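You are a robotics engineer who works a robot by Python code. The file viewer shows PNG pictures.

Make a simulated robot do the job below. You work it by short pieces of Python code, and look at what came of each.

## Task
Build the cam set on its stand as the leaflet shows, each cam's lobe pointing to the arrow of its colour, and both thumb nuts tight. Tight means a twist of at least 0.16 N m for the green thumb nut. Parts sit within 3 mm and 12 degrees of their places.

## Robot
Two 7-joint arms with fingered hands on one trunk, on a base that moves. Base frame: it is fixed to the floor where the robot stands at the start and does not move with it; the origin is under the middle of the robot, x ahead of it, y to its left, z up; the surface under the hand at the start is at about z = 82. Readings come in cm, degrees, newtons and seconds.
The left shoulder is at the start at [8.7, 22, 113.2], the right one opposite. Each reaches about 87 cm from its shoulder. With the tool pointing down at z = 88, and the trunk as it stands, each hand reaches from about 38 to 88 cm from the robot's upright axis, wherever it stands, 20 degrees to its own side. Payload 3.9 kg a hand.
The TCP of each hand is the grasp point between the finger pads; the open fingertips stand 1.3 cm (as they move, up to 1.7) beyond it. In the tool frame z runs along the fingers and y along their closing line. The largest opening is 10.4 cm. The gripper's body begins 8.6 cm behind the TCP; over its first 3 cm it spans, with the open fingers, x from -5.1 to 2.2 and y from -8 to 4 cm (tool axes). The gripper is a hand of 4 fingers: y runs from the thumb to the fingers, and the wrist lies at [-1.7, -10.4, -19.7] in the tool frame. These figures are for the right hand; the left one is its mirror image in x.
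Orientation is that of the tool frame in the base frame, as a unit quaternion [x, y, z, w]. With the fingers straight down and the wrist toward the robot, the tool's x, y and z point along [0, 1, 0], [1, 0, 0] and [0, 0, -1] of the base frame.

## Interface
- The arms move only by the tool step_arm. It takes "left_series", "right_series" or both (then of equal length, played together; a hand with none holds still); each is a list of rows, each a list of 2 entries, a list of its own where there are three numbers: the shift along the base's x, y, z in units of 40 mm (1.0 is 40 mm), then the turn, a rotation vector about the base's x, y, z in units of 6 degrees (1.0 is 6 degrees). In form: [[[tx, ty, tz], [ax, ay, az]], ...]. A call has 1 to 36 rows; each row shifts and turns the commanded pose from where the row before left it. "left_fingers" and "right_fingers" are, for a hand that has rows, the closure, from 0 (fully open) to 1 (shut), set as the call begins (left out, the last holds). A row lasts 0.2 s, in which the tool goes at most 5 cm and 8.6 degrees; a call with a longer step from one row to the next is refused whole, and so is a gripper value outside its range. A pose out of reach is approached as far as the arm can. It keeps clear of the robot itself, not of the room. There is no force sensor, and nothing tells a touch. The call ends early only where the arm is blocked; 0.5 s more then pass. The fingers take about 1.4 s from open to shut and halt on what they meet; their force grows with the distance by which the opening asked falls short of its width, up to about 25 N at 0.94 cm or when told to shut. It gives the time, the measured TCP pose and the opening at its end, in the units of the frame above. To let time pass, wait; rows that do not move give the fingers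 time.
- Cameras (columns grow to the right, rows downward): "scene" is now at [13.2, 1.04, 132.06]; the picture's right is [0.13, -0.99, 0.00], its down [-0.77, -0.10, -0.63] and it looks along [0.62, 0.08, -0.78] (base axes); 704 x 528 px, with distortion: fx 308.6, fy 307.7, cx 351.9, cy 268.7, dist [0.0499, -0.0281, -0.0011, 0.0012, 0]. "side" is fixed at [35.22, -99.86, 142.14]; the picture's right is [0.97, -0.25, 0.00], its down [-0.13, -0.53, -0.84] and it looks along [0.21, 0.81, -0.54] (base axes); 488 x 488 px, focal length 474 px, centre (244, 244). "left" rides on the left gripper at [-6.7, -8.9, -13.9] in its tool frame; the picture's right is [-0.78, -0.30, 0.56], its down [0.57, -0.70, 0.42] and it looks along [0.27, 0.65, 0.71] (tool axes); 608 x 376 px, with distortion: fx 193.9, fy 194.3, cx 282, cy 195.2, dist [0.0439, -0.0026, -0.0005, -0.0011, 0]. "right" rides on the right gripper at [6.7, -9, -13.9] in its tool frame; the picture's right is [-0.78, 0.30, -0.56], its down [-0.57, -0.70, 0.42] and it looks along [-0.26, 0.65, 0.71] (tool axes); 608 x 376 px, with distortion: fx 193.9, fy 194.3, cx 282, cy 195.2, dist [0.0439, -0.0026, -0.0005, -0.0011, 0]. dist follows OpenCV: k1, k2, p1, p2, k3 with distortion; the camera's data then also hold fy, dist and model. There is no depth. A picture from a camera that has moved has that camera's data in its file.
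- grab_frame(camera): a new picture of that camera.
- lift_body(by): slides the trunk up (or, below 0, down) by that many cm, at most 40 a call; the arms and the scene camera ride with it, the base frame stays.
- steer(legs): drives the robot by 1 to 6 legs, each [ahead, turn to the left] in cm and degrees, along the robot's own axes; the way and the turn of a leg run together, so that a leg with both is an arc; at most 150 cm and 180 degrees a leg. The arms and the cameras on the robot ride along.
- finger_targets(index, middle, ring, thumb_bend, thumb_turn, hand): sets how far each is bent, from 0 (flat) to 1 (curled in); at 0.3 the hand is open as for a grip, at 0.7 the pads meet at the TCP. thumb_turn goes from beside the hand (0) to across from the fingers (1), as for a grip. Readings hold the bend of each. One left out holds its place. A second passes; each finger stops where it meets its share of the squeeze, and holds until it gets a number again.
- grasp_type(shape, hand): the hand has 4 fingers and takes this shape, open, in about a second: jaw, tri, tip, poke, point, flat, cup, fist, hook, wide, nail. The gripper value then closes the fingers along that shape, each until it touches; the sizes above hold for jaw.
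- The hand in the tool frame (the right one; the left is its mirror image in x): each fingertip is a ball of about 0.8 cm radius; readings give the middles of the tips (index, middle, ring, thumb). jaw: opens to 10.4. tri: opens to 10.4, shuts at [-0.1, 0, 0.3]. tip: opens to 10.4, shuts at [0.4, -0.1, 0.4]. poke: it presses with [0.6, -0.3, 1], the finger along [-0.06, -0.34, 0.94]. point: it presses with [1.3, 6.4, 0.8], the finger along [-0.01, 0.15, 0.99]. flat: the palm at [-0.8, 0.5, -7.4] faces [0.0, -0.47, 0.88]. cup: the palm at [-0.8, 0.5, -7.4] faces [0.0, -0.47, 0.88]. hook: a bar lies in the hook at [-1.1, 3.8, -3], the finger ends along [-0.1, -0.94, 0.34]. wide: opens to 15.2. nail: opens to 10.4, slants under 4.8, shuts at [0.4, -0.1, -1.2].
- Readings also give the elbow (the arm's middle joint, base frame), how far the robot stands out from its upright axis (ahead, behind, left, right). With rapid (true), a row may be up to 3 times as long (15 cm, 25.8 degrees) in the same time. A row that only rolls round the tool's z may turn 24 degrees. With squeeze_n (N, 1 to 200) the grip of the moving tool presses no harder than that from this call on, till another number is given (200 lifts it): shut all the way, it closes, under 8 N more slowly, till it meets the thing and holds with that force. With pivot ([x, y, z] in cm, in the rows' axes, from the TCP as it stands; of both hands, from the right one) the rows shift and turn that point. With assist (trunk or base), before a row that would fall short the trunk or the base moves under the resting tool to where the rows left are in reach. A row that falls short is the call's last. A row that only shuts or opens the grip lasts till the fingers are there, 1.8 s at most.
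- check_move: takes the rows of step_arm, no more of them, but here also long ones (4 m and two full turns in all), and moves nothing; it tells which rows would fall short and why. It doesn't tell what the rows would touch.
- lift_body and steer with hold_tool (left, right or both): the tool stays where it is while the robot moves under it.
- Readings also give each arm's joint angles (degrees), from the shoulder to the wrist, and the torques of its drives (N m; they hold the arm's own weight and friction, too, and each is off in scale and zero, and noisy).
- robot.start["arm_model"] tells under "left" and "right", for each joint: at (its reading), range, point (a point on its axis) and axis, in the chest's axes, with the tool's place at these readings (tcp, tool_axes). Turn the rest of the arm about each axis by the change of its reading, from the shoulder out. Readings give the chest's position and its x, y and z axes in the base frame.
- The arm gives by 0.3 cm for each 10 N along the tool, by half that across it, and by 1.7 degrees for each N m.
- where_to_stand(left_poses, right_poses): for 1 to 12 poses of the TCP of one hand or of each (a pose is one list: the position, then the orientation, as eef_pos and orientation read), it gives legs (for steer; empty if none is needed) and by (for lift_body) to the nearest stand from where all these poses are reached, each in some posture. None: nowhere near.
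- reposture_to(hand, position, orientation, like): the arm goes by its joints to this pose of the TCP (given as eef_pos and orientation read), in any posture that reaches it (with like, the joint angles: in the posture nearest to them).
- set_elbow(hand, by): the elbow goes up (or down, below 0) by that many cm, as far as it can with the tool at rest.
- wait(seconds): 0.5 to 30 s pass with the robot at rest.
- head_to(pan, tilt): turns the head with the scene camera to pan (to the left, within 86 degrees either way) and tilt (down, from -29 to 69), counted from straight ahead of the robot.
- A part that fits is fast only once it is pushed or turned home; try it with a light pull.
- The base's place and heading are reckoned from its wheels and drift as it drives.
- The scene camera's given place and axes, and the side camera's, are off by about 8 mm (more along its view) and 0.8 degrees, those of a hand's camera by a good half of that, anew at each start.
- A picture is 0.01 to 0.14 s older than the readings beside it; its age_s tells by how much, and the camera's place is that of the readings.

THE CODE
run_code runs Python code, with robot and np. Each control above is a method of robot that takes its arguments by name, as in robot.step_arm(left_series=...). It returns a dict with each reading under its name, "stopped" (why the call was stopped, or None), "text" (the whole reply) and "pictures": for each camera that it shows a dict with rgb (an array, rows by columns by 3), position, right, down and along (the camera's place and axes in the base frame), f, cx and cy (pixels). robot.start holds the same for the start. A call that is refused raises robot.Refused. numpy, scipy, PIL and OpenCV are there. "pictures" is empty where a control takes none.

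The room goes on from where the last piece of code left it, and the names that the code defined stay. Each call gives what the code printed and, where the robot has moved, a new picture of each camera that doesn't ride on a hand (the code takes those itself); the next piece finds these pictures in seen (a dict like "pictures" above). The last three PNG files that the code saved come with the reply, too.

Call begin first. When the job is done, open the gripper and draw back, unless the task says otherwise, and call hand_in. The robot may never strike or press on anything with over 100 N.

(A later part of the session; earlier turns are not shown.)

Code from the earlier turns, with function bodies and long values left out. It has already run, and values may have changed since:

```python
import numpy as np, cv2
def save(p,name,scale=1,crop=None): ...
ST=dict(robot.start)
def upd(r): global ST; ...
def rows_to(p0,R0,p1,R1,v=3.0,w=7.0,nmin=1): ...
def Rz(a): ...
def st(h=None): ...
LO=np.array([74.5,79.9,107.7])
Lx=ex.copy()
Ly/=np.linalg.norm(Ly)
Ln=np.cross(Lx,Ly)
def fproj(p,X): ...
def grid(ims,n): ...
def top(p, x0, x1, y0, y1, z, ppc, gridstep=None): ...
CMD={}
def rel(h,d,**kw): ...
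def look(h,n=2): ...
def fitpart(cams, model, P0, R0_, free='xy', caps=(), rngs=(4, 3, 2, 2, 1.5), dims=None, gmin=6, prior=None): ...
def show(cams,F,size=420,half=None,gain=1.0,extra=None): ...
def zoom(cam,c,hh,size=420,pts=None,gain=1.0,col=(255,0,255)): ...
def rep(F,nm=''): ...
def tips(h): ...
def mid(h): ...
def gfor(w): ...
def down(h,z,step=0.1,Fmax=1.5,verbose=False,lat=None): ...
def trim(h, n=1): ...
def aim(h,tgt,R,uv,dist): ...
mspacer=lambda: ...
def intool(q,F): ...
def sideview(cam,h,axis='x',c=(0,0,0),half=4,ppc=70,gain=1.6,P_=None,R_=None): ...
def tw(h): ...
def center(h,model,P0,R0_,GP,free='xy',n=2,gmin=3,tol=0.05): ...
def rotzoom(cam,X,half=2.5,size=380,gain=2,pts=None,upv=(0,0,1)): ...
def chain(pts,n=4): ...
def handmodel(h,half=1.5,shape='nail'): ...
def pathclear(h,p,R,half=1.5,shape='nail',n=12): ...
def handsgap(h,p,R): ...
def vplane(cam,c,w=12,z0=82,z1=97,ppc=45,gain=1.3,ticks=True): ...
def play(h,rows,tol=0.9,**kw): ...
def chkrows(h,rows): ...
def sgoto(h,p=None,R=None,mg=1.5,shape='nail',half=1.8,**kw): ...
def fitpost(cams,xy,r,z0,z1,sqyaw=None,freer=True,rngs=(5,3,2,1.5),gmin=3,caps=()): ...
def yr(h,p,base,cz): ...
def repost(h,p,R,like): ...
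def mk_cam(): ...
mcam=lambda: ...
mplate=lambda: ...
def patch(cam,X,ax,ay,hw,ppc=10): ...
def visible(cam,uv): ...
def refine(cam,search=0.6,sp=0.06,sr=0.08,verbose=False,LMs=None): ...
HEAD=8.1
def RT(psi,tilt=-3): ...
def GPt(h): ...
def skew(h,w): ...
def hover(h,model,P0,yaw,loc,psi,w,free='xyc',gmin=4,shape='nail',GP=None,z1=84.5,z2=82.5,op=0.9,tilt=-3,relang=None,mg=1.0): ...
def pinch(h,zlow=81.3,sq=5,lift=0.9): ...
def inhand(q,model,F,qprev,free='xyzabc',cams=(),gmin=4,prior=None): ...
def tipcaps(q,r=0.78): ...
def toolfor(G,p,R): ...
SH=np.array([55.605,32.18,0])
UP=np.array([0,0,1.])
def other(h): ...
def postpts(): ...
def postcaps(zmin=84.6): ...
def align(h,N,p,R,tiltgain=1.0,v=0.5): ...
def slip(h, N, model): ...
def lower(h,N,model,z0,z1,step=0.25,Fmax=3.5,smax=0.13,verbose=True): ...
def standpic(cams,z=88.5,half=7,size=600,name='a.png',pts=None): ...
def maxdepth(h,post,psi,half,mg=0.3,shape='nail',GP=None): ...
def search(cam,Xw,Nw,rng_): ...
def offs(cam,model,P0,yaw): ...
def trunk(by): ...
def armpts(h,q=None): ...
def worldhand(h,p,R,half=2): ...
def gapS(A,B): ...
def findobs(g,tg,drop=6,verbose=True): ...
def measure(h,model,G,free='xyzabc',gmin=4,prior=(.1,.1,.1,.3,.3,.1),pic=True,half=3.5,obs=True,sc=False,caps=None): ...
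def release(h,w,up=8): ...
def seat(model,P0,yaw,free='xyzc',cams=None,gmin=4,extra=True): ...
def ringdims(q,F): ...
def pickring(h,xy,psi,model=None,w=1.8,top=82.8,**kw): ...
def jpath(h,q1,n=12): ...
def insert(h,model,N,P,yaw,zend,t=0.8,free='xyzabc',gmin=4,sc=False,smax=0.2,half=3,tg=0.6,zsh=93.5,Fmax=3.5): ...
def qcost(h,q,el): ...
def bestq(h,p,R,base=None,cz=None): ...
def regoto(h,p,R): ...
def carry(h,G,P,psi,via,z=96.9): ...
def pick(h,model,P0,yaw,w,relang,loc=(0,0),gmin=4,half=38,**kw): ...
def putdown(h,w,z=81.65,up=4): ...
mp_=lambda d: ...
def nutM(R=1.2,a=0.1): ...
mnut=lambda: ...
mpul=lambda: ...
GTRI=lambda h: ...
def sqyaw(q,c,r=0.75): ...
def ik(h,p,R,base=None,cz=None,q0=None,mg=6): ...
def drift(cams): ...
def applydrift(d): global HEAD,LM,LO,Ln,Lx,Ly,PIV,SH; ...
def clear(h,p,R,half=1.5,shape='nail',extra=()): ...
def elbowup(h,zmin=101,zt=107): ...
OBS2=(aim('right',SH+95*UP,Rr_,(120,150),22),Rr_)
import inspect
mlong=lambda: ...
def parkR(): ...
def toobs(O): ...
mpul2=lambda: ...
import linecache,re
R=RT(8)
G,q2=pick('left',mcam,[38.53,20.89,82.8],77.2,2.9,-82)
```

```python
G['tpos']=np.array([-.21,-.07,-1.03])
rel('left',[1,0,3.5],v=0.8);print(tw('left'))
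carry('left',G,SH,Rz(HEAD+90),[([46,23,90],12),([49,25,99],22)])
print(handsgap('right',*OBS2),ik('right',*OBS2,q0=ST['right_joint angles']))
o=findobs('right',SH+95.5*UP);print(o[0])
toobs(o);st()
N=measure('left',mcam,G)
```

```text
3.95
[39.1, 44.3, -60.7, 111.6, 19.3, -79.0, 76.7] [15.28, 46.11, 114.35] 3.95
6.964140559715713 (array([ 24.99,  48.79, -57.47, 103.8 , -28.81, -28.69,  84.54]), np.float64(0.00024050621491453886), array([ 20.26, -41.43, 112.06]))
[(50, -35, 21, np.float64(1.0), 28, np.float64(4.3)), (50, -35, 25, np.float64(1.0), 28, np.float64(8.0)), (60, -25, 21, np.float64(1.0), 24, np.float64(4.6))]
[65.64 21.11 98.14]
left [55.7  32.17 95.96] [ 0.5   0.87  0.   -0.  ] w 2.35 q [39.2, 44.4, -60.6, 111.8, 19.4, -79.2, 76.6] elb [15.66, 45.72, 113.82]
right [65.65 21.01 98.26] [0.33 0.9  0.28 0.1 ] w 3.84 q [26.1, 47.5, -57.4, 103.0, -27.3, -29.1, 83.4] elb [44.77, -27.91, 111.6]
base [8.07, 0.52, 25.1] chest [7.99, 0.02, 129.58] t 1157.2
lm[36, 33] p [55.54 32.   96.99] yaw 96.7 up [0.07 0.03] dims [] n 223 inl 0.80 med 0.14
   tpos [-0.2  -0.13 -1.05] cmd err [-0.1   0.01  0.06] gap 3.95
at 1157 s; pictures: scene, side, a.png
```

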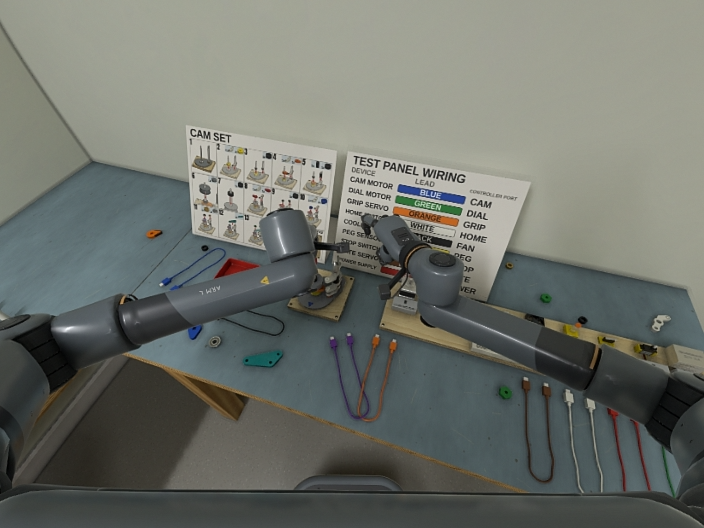

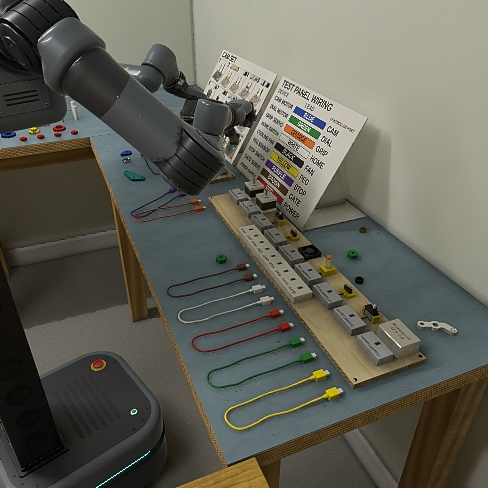

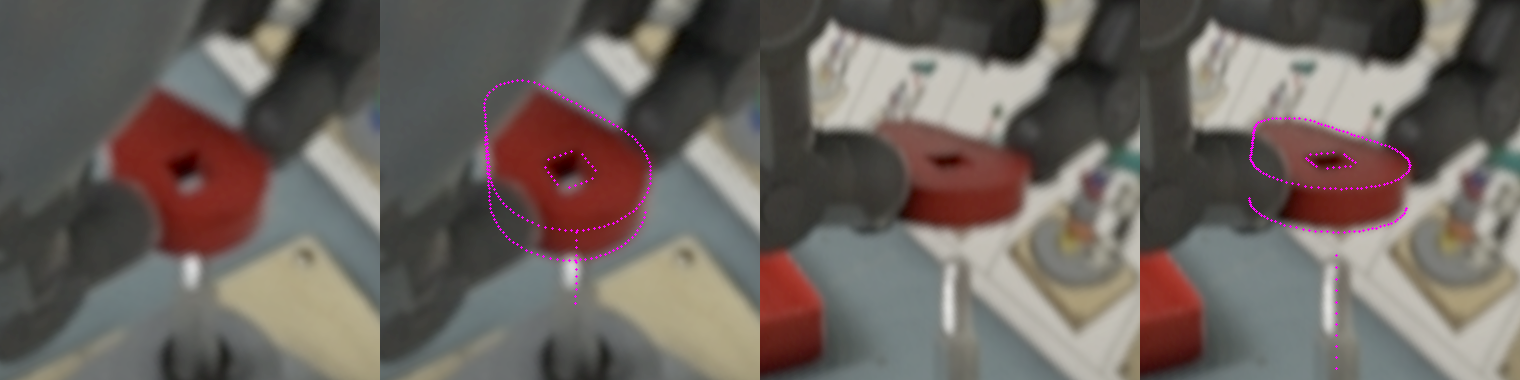

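```python
ok,N=insert('left',mcam,N,SH,HEAD+90,91.8)
```

```text
lm[36, 30] p [55.75 32.12 96.09] yaw 98.0 up [0.03 0.02] dims [] n 227 inl 0.85 med 0.14
   tpos [-0.19 -0.13 -1.03] cmd err [-0.03  0.07  0.02] gap 3.95
lm[37, 29] p [55.71 32.08 94.35] yaw 99.2 up [0.05 0.02] dims [] n 197 inl 0.78 med 0.20
   tpos [-0.2  -0.08 -0.99] cmd err [-0.04  0.1   0.01] gap 4.07
lm[39, 27] p [55.68 32.04 91.84] yaw 96.4 up [0.02 0.  ] dims [] n 149 inl 0.85 med 0.16
   tpos [-0.19 -0.13 -1.  ] cmd err [0.   0.1  0.05] gap 4.02
ok True z 91.8
at 1169 s; pictures: scene, side, a.png
```

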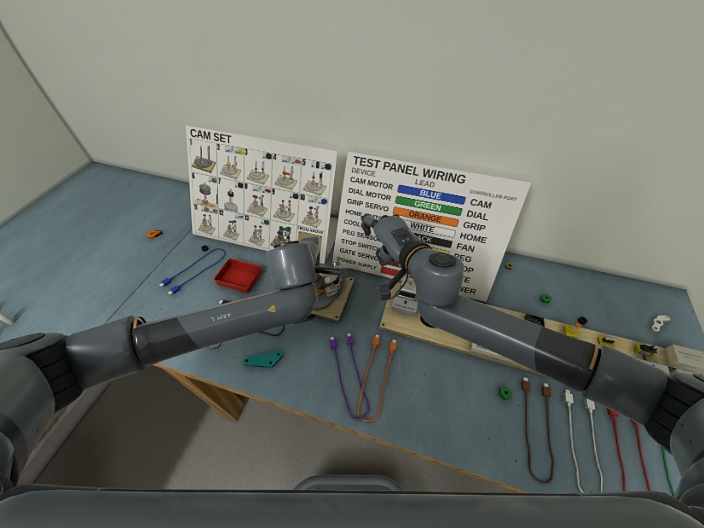

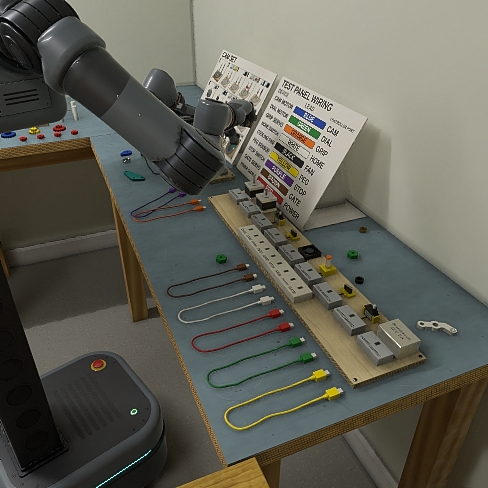

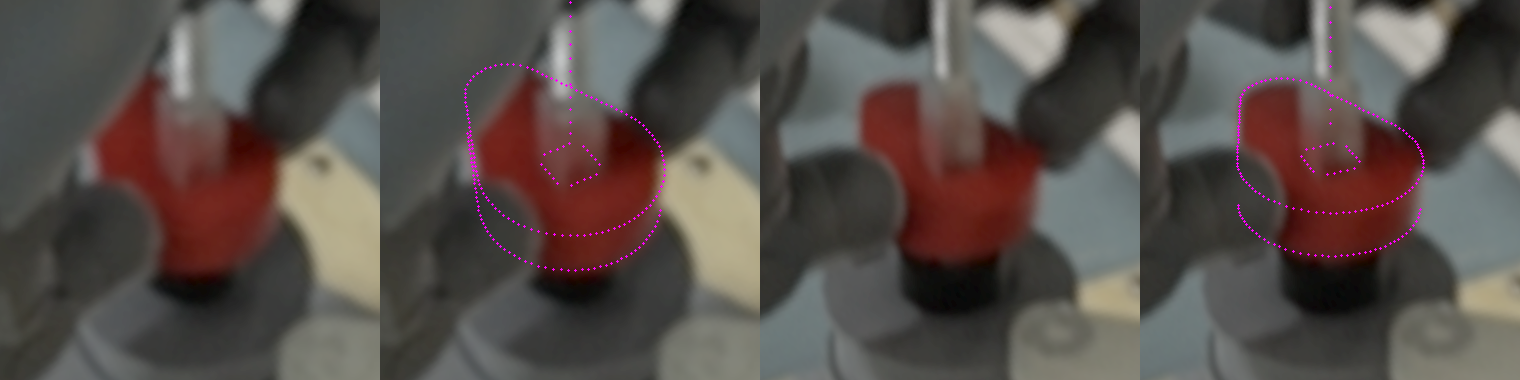

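```python
release('left',2.9,8)
F=seat(mcam,SH+91*UP,HEAD+90)
print(LO,Lx,Ly,Ln)
```

```text
open 5.4
seat p [55.67 32.1  90.95] yaw 100.7 up [0. 0.] dims [] n 416 inl 0.72 med 0.25
[ 74.73  79.69 107.7 ] [ 0.16 -0.99  0.  ] [-0.52 -0.09 -0.85] [ 0.84  0.14 -0.52]
at 1173 s; pictures: scene, side, a.png
```

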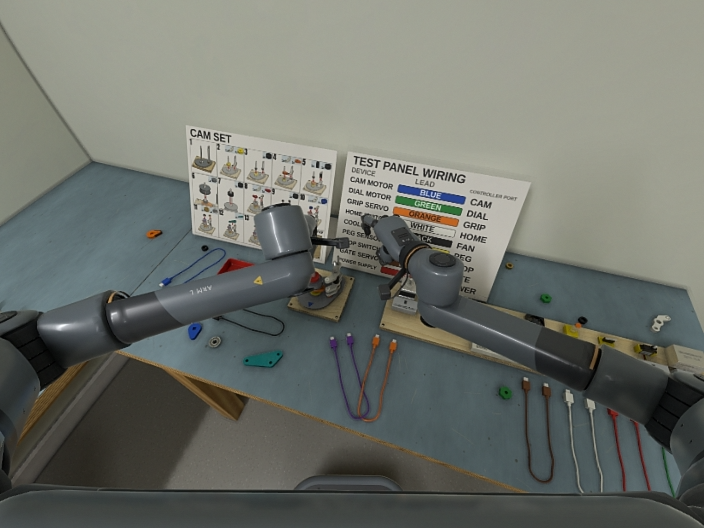

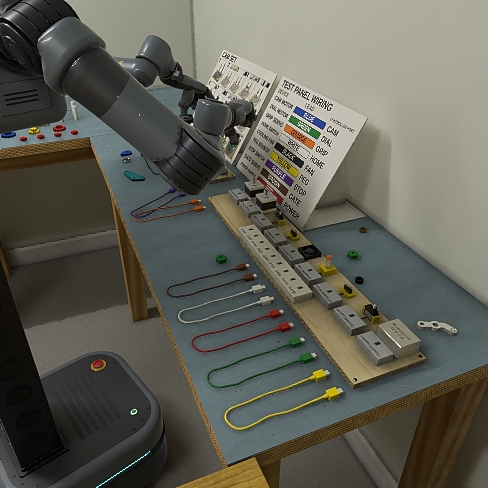

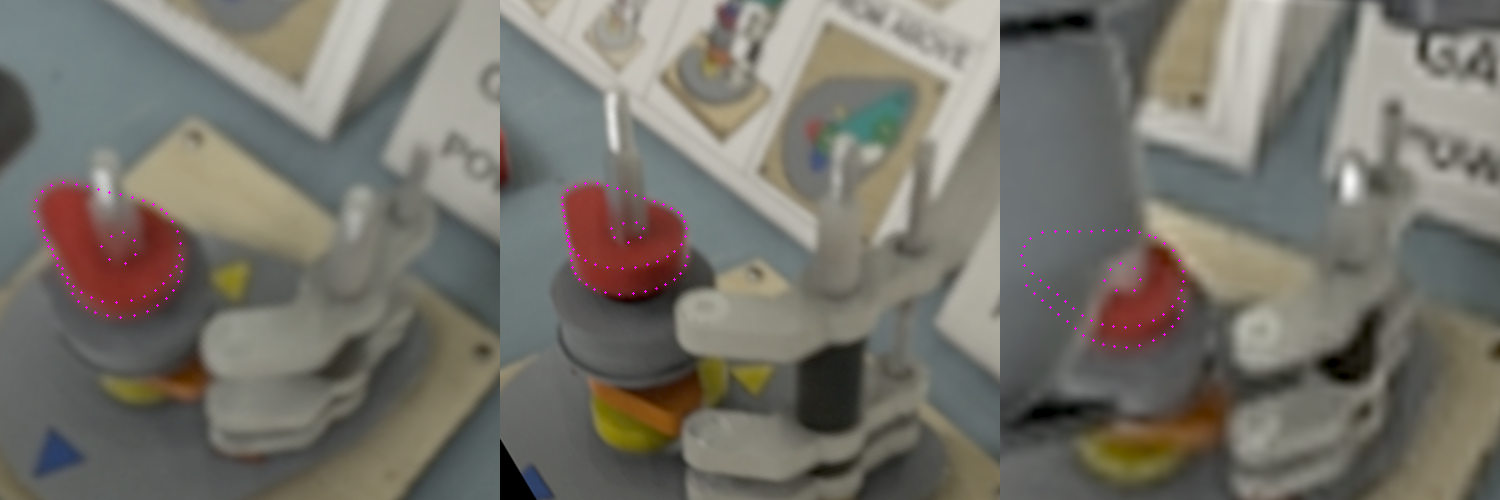

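```python
for ps in(70,85,100,115):
    p=np.array([55.8,69.3,81.4])
    for cz in(119,129):
        b=bestq('left',p,RT(ps),cz=cz);print(ps,cz,b and (round(b[0],2),b[1].round(),b[2].round()),clear('left',p,RT(ps))['leaf'])
sgoto('right',CMD['right'][0]+[3,-8,3],v=2)
trunk(-10)
sgoto('left',[50,45,99],RT(50),v=2.5);sgoto('left',[53,66,90],RT(85),v=2.5);st()
q=look('left',3);save(grid([cv2.resize(top(q,48,64,61,77,82.4,30),(600,600)),zoom(q,fproj(q,np.array([55.8,69.3,82.4]))[0],70,600,gain=1.5)],2),'a.png')
```

```text
70 119 (np.float64(0.2), array([ 44.,  43., -47.,  57.,  24., -61.,  75.]), array([ 29.,  38., 106.])) 1.57
70 129 (np.float64(0.31), array([ 48.,  28., -52.,  27.,  21., -43.,  77.]), array([ 31.,  30., 113.])) 1.57
85 119 (np.float64(0.23), array([ 49.,  38., -49.,  49.,  23., -69.,  87.]), array([ 31.,  35., 106.])) 2.16
85 129 None 2.16
100 119 (np.float64(0.24), array([ 56.,  29., -49.,  32.,  22., -74.,  96.]), array([ 34.,  30., 107.])) 2.84
100 129 None 2.84
115 119 None 1.03
115 129 None 1.03
left [55.72 32.18 98.97] [0.5  0.86 0.03 0.02] w 3.75 q [46.8, 48.3, -52.1, 122.4, 28.4, -90.6, 74.9] elb [17.32, 47.65, 108.83]
right [ 68.79  13.02 101.28] [0.33 0.9  0.28 0.1 ] w 3.84 q [33.2, 75.6, -54.2, 121.4, -7.1, -27.1, 84.8] elb [45.56, -35.64, 114.14]
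base [8.07, 0.52, 25.1] chest [8.01, -0.0, 119.92] t 1176.3
left [53.03 66.09 89.96] [0.04 1.   0.02 0.  ] w 3.75 q [44.4, 50.3, -44.9, 76.6, 26.0, -85.1, 89.7] elb [15.67, 48.42, 108.4]
right [ 68.63  13.07 101.11] [0.33 0.9  0.28 0.1 ] w 3.84 q [33.4, 75.9, -54.3, 121.6, -6.7, -27.2, 84.7] elb [45.74, -35.8, 113.94]
base [8.07, 0.52, 25.1] chest [7.94, 0.1, 119.71] t 1180.5
at 1180 s; pictures: scene, side, a.png
```

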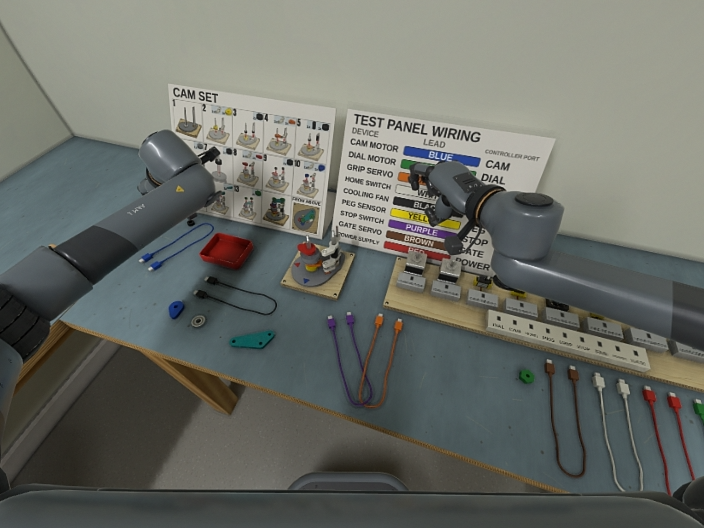

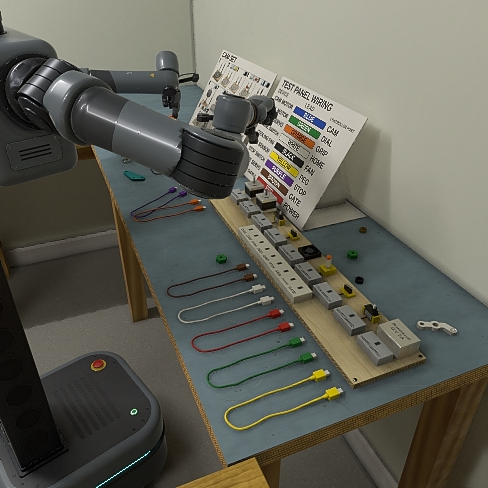

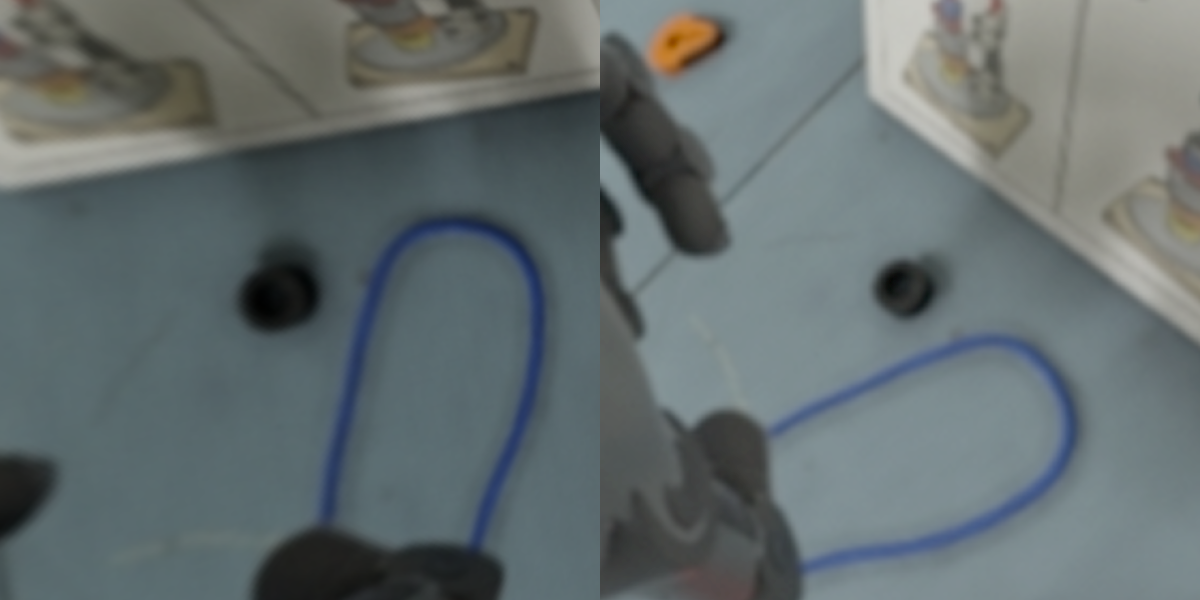

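```python
G,q2=pickring('left',(56.1,69.55),86,op=0.8);st()
```

```text
hover p [56.15 69.5  82.8 ] yaw 0.0 up [0. 0.] dims [] n 50 inl 0.82 med 0.19
centred [-0.04  0.03 -0.  ] p [56.16 69.45 82.8 ] yaw 0.0 up [0. 0.] dims [] n 46 inl 0.89 med 0.15
ring R,t [0.87 0.83]
touch [-2.  -3.   7.9] z 81.78
tip gap 2.8 2.91
 p [55.91 69.02 83.17] yaw -0.2 up [0.01 0.  ] dims [] n 32 inl 1.00 med 0.17
[-0.1  -0.58 -1.05] [[-0.85, 0.96, -0.99], [-0.01, -1.81, -1.31]]
left [55.81 69.65 82.14] [ 0.03  1.    0.03 -0.  ] w 0.74 q [51.0, 37.6, -52.1, 46.6, 24.8, -68.8, 88.4] elb [22.02, 44.57, 107.74]
right [ 68.71  13.14 101.14] [0.33 0.9  0.28 0.1 ] w 3.84 q [33.2, 75.7, -54.2, 121.4, -7.0, -27.1, 84.8] elb [45.81, -35.74, 114.35]
base [8.07, 0.52, 25.1] chest [8.1, 0.11, 119.87] t 1191.0
at 1191 s; pictures: scene, side, a.png
```

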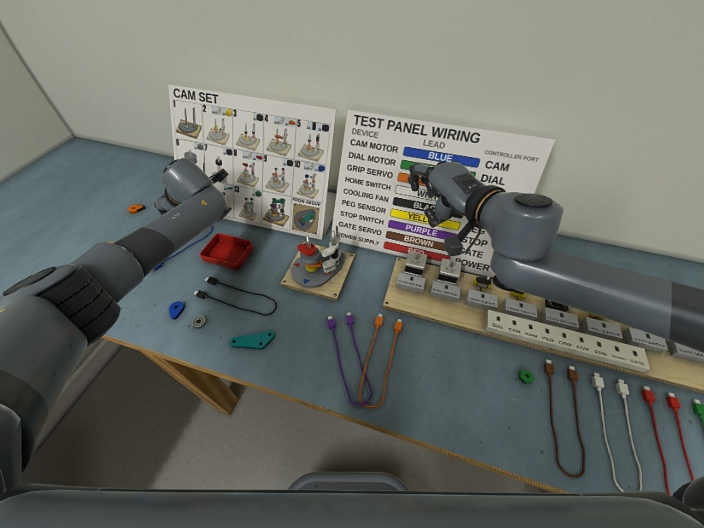

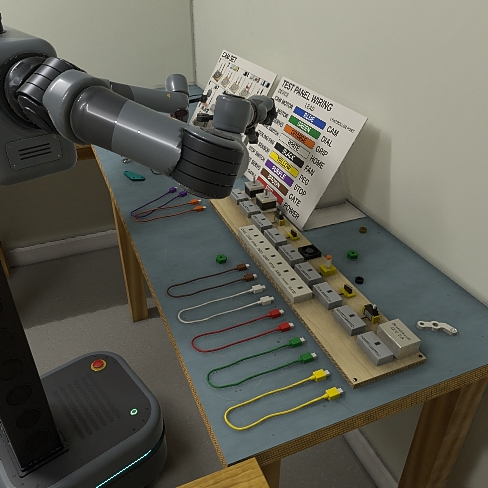

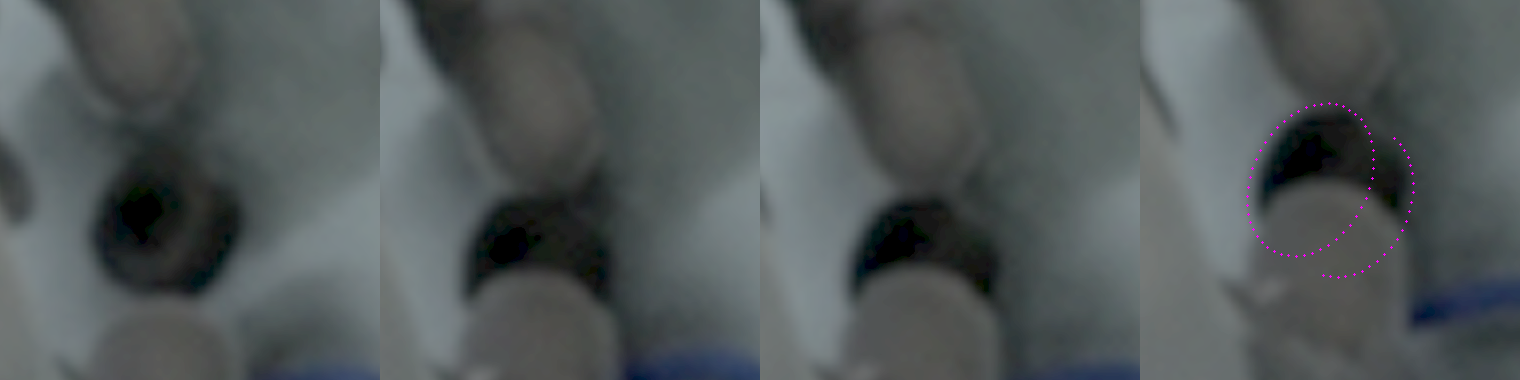

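```python
rel('left',[0,0,0.7],v=0.4);upd(robot.wait(seconds=2));q3=look('left',3);print(tw('left'),q3['tips'][[0,3]])
G3=inhand(q3,mspacer,G,q2,'xyab',gmin=3);rep(G3);print(G3['tpos'])
save(grid([zoom(x,(283,226),30,480,gain=2.2) for x in(q2,q3)]+show([q3],G3,480,30,2.2),3),'a.png')
```

```text
2.91 [[-0.85  0.96 -0.99]
 [-0.01 -1.81 -1.31]]
 p [55.72 68.91 83.91] yaw -0.8 up [-0.19 -0.11] dims [] n 33 inl 0.97 med 0.08
[ 0.01 -0.66 -1.05]
at 1194 s; pictures: scene, side, a.png
```

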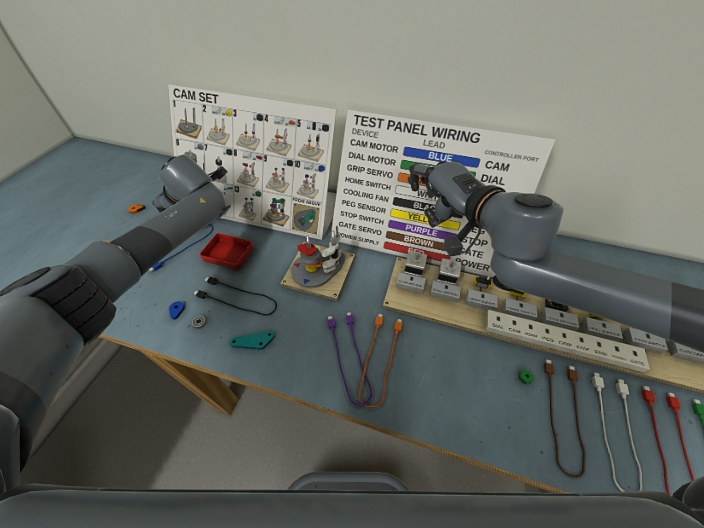

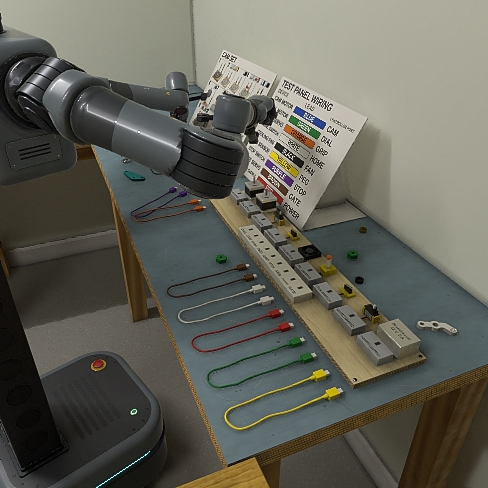

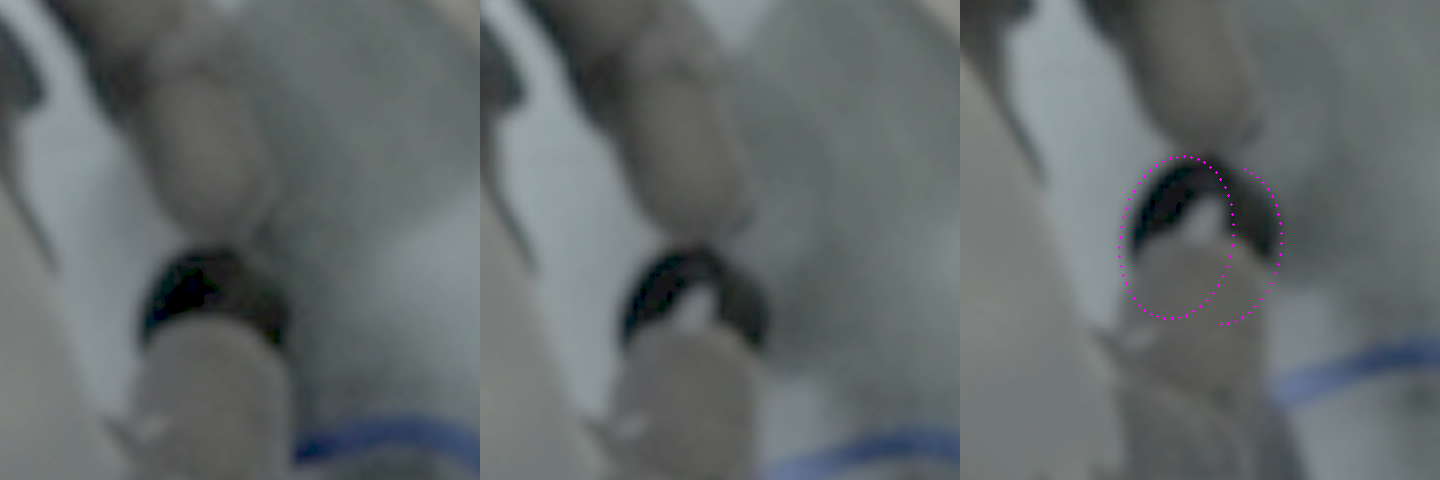

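```python
sgoto('left',[50.0,73.2,82.9],v=0.6,mg=1);print(tw('left'))
putdown('left',1.8,z=81.8,up=3)
q=look('left',3);F=fitpart([q],mspacer,CMD['left'][0]*[1,1,0]+[0,-.5,82.8],Rz(0),'xy',caps=tipcaps(q),gmin=3,rngs=(8,6,4,3,2,1.5));rep(F)
save(grid([zoom(q,(283,226),70,480,gain=1.6)]+show([q],F,480,30,2.2),2),'a.png')
```

```text
2.91
put [-0.6 -0.2  3.7] 2.91
 p [49.89 72.86 82.8 ] yaw 0.0 up [0. 0.] dims [] n 40 inl 0.88 med 0.14
at 1201 s; pictures: scene, side, a.png
```

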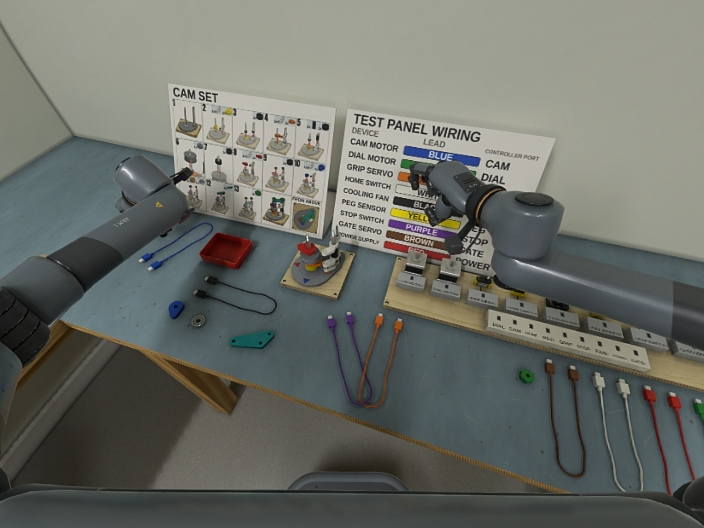

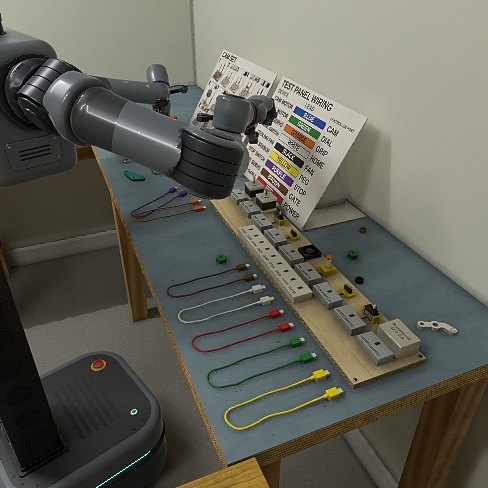

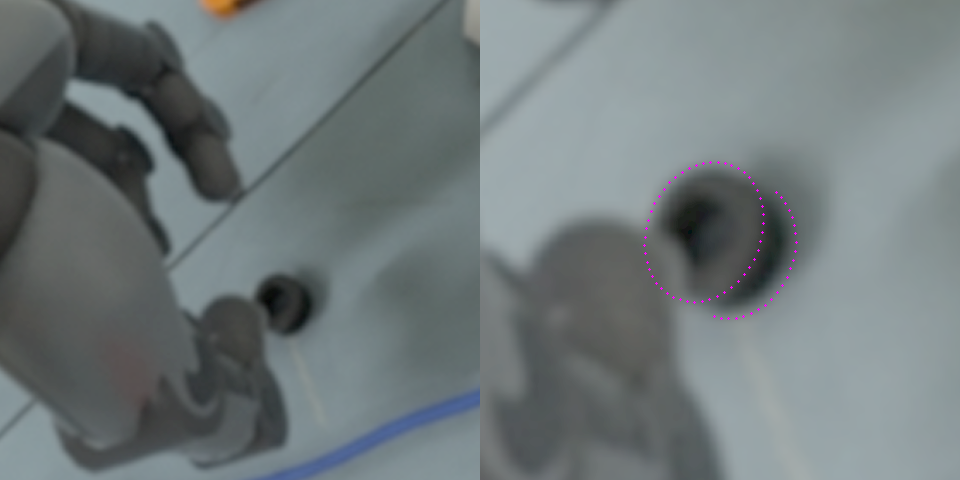

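```python
G,q2=pickring('left',F['p'][:2],45);st()
```

```text
hover p [49.91 72.82 82.8 ] yaw 0.0 up [0. 0.] dims [] n 50 inl 0.94 med 0.12
centred [-0.06 -0.   -0.  ] p [49.86 72.65 82.8 ] yaw 0.0 up [0. 0.] dims [] n 45 inl 0.96 med 0.12
ring R,t [0.87 0.86]
touch [-4.2 -2.5  7.1] z 81.59
tip gap 2.97 3.01
 p [49.65 72.72 83.37] yaw 0.0 up [0. 0.] dims [] n 31 inl 1.00 med 0.09
[-0.23 -0.36 -1.23] [[-0.79, 1.09, -1.23], [0.04, -1.8, -1.24]]
left [49.77 73.12 82.19] [0.38 0.92 0.02 0.01] w 1.15 q [36.5, 59.7, -47.8, 68.3, 43.3, -41.6, 47.8] elb [10.22, 50.07, 108.96]
right [ 68.71  13.1  101.17] [0.33 0.9  0.28 0.1 ] w 3.84 q [33.5, 75.9, -54.3, 121.7, -6.6, -27.2, 84.7] elb [45.73, -35.69, 114.09]
base [8.07, 0.52, 25.1] chest [8.0, 0.12, 119.71] t 1211.2
at 1211 s; pictures: scene, side, a.png
```

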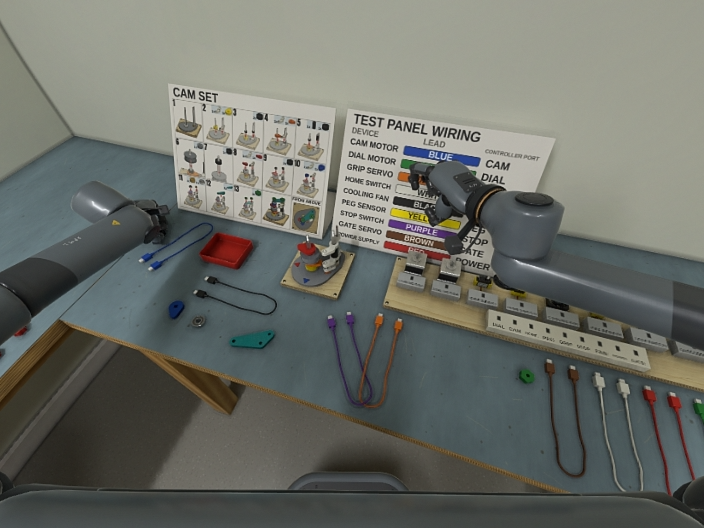

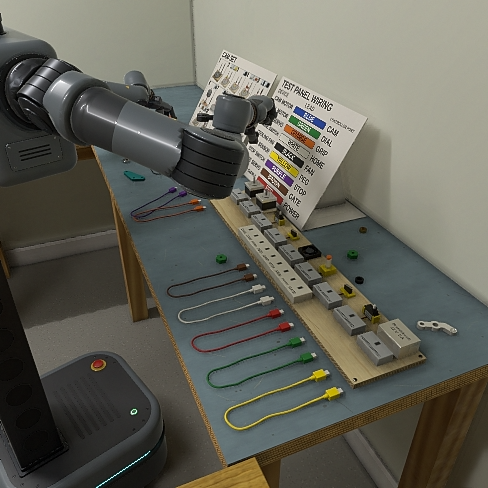

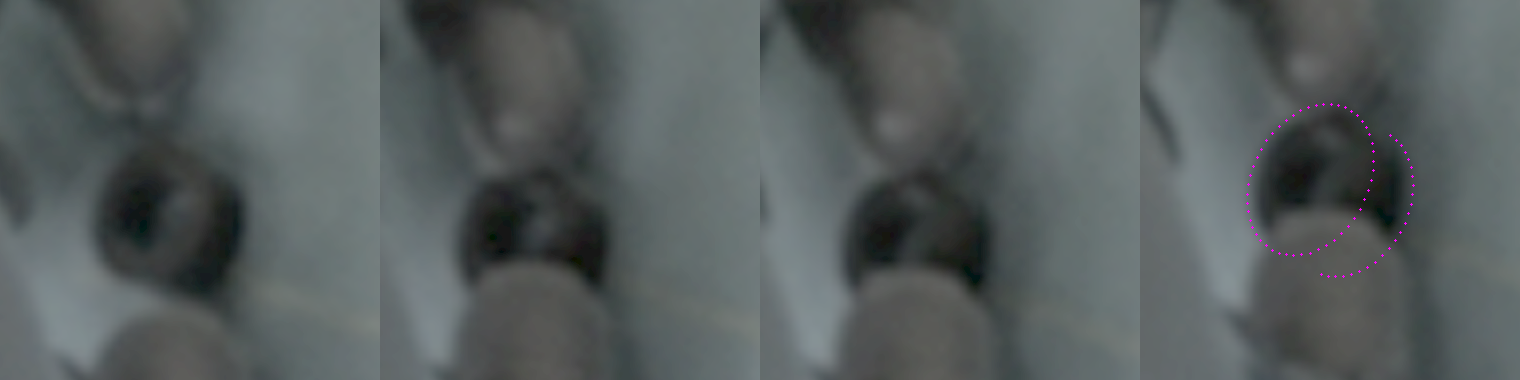

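```python
G['tpos']=np.array([-.17,-.25,-1.08])
rel('left',[0,0,3.5],v=0.8);print(tw('left'))
carry('left',G,SH,5,via=[([45,60,88],30),([46,42,91],15),([50,36,99],5)])
toobs(OBS2)
N=measure('left',mspacer,G,'xyzab',3)
```

```text
3.01
[44.6, 56.5, -52.8, 121.6, 38.9, -67.6, 51.9] [14.06, 49.66, 110.21] 3.01
lm[57, 31] p [55.61 32.1  96.95] yaw -40.2 up [-0.02  0.13] dims [] n 73 inl 0.90 med 0.09
   tpos [-0.09 -0.27 -1.09] cmd err [-0.04 -0.06  0.04] gap 3.01
at 1225 s; pictures: scene, side, a.png
```

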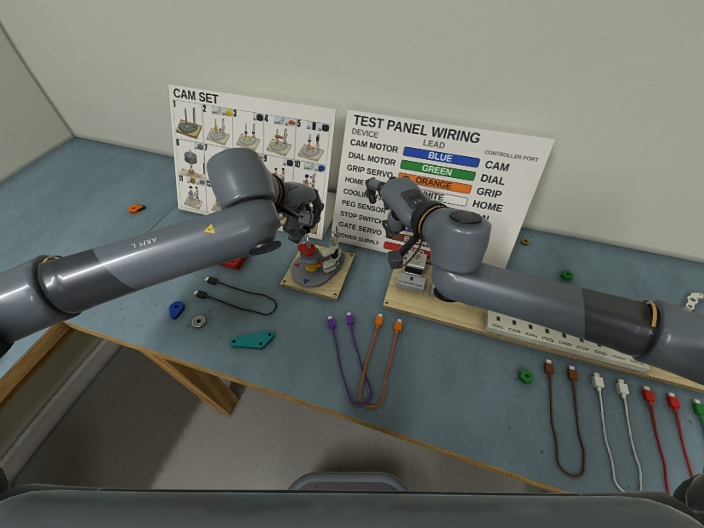

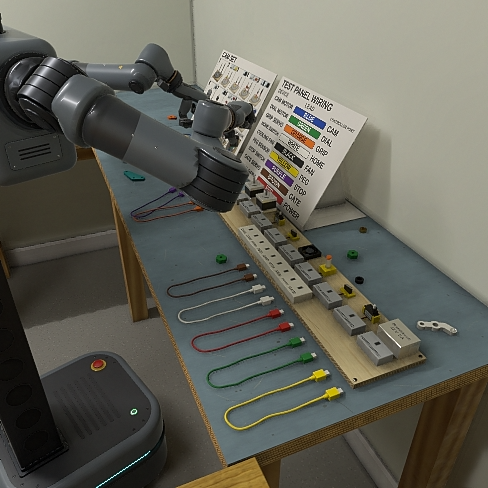

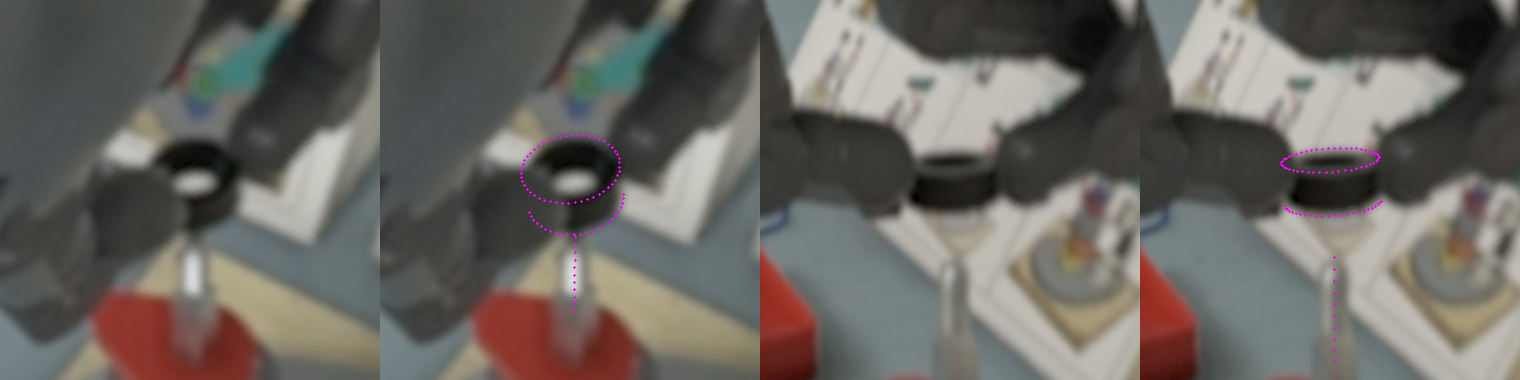

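```python
ok,N=insert('left',mspacer,N,SH,None,92.4,free='xyzab',gmin=3)
if ok:
    release('left',1.8,8)
    F=seat(mspacer,SH+91.8*UP,0,'xyz',gmin=3)
```

```text
lm[54, 29] p [55.67 32.01 95.99] yaw -39.9 up [0.01 0.07] dims [] n 74 inl 0.92 med 0.13
   tpos [-0.11 -0.26 -1.13] cmd err [-0.05 -0.06 -0.16] gap 3.01
lm[53, 27] p [55.72 32.08 94.45] yaw -39.9 up [0.04 0.02] dims [] n 65 inl 0.91 med 0.13
   tpos [-0.1  -0.26 -1.1 ] cmd err [-0.02 -0.03 -0.09] gap 3.01
lm[53, 27] p [55.77 32.19 92.38] yaw -39.9 up [0.07 0.  ] dims [] n 41 inl 0.90 med 0.13
   tpos [-0.03 -0.12 -1.01] cmd err [-0.07  0.02 -0.05] gap 2.93
ok True z 92.4
open 4.33
seat p [55.64 32.04 91.74] yaw 0.0 up [0. 0.] dims [] n 124 inl 0.86 med 0.14
at 1240 s; pictures: scene, side, a.png
```

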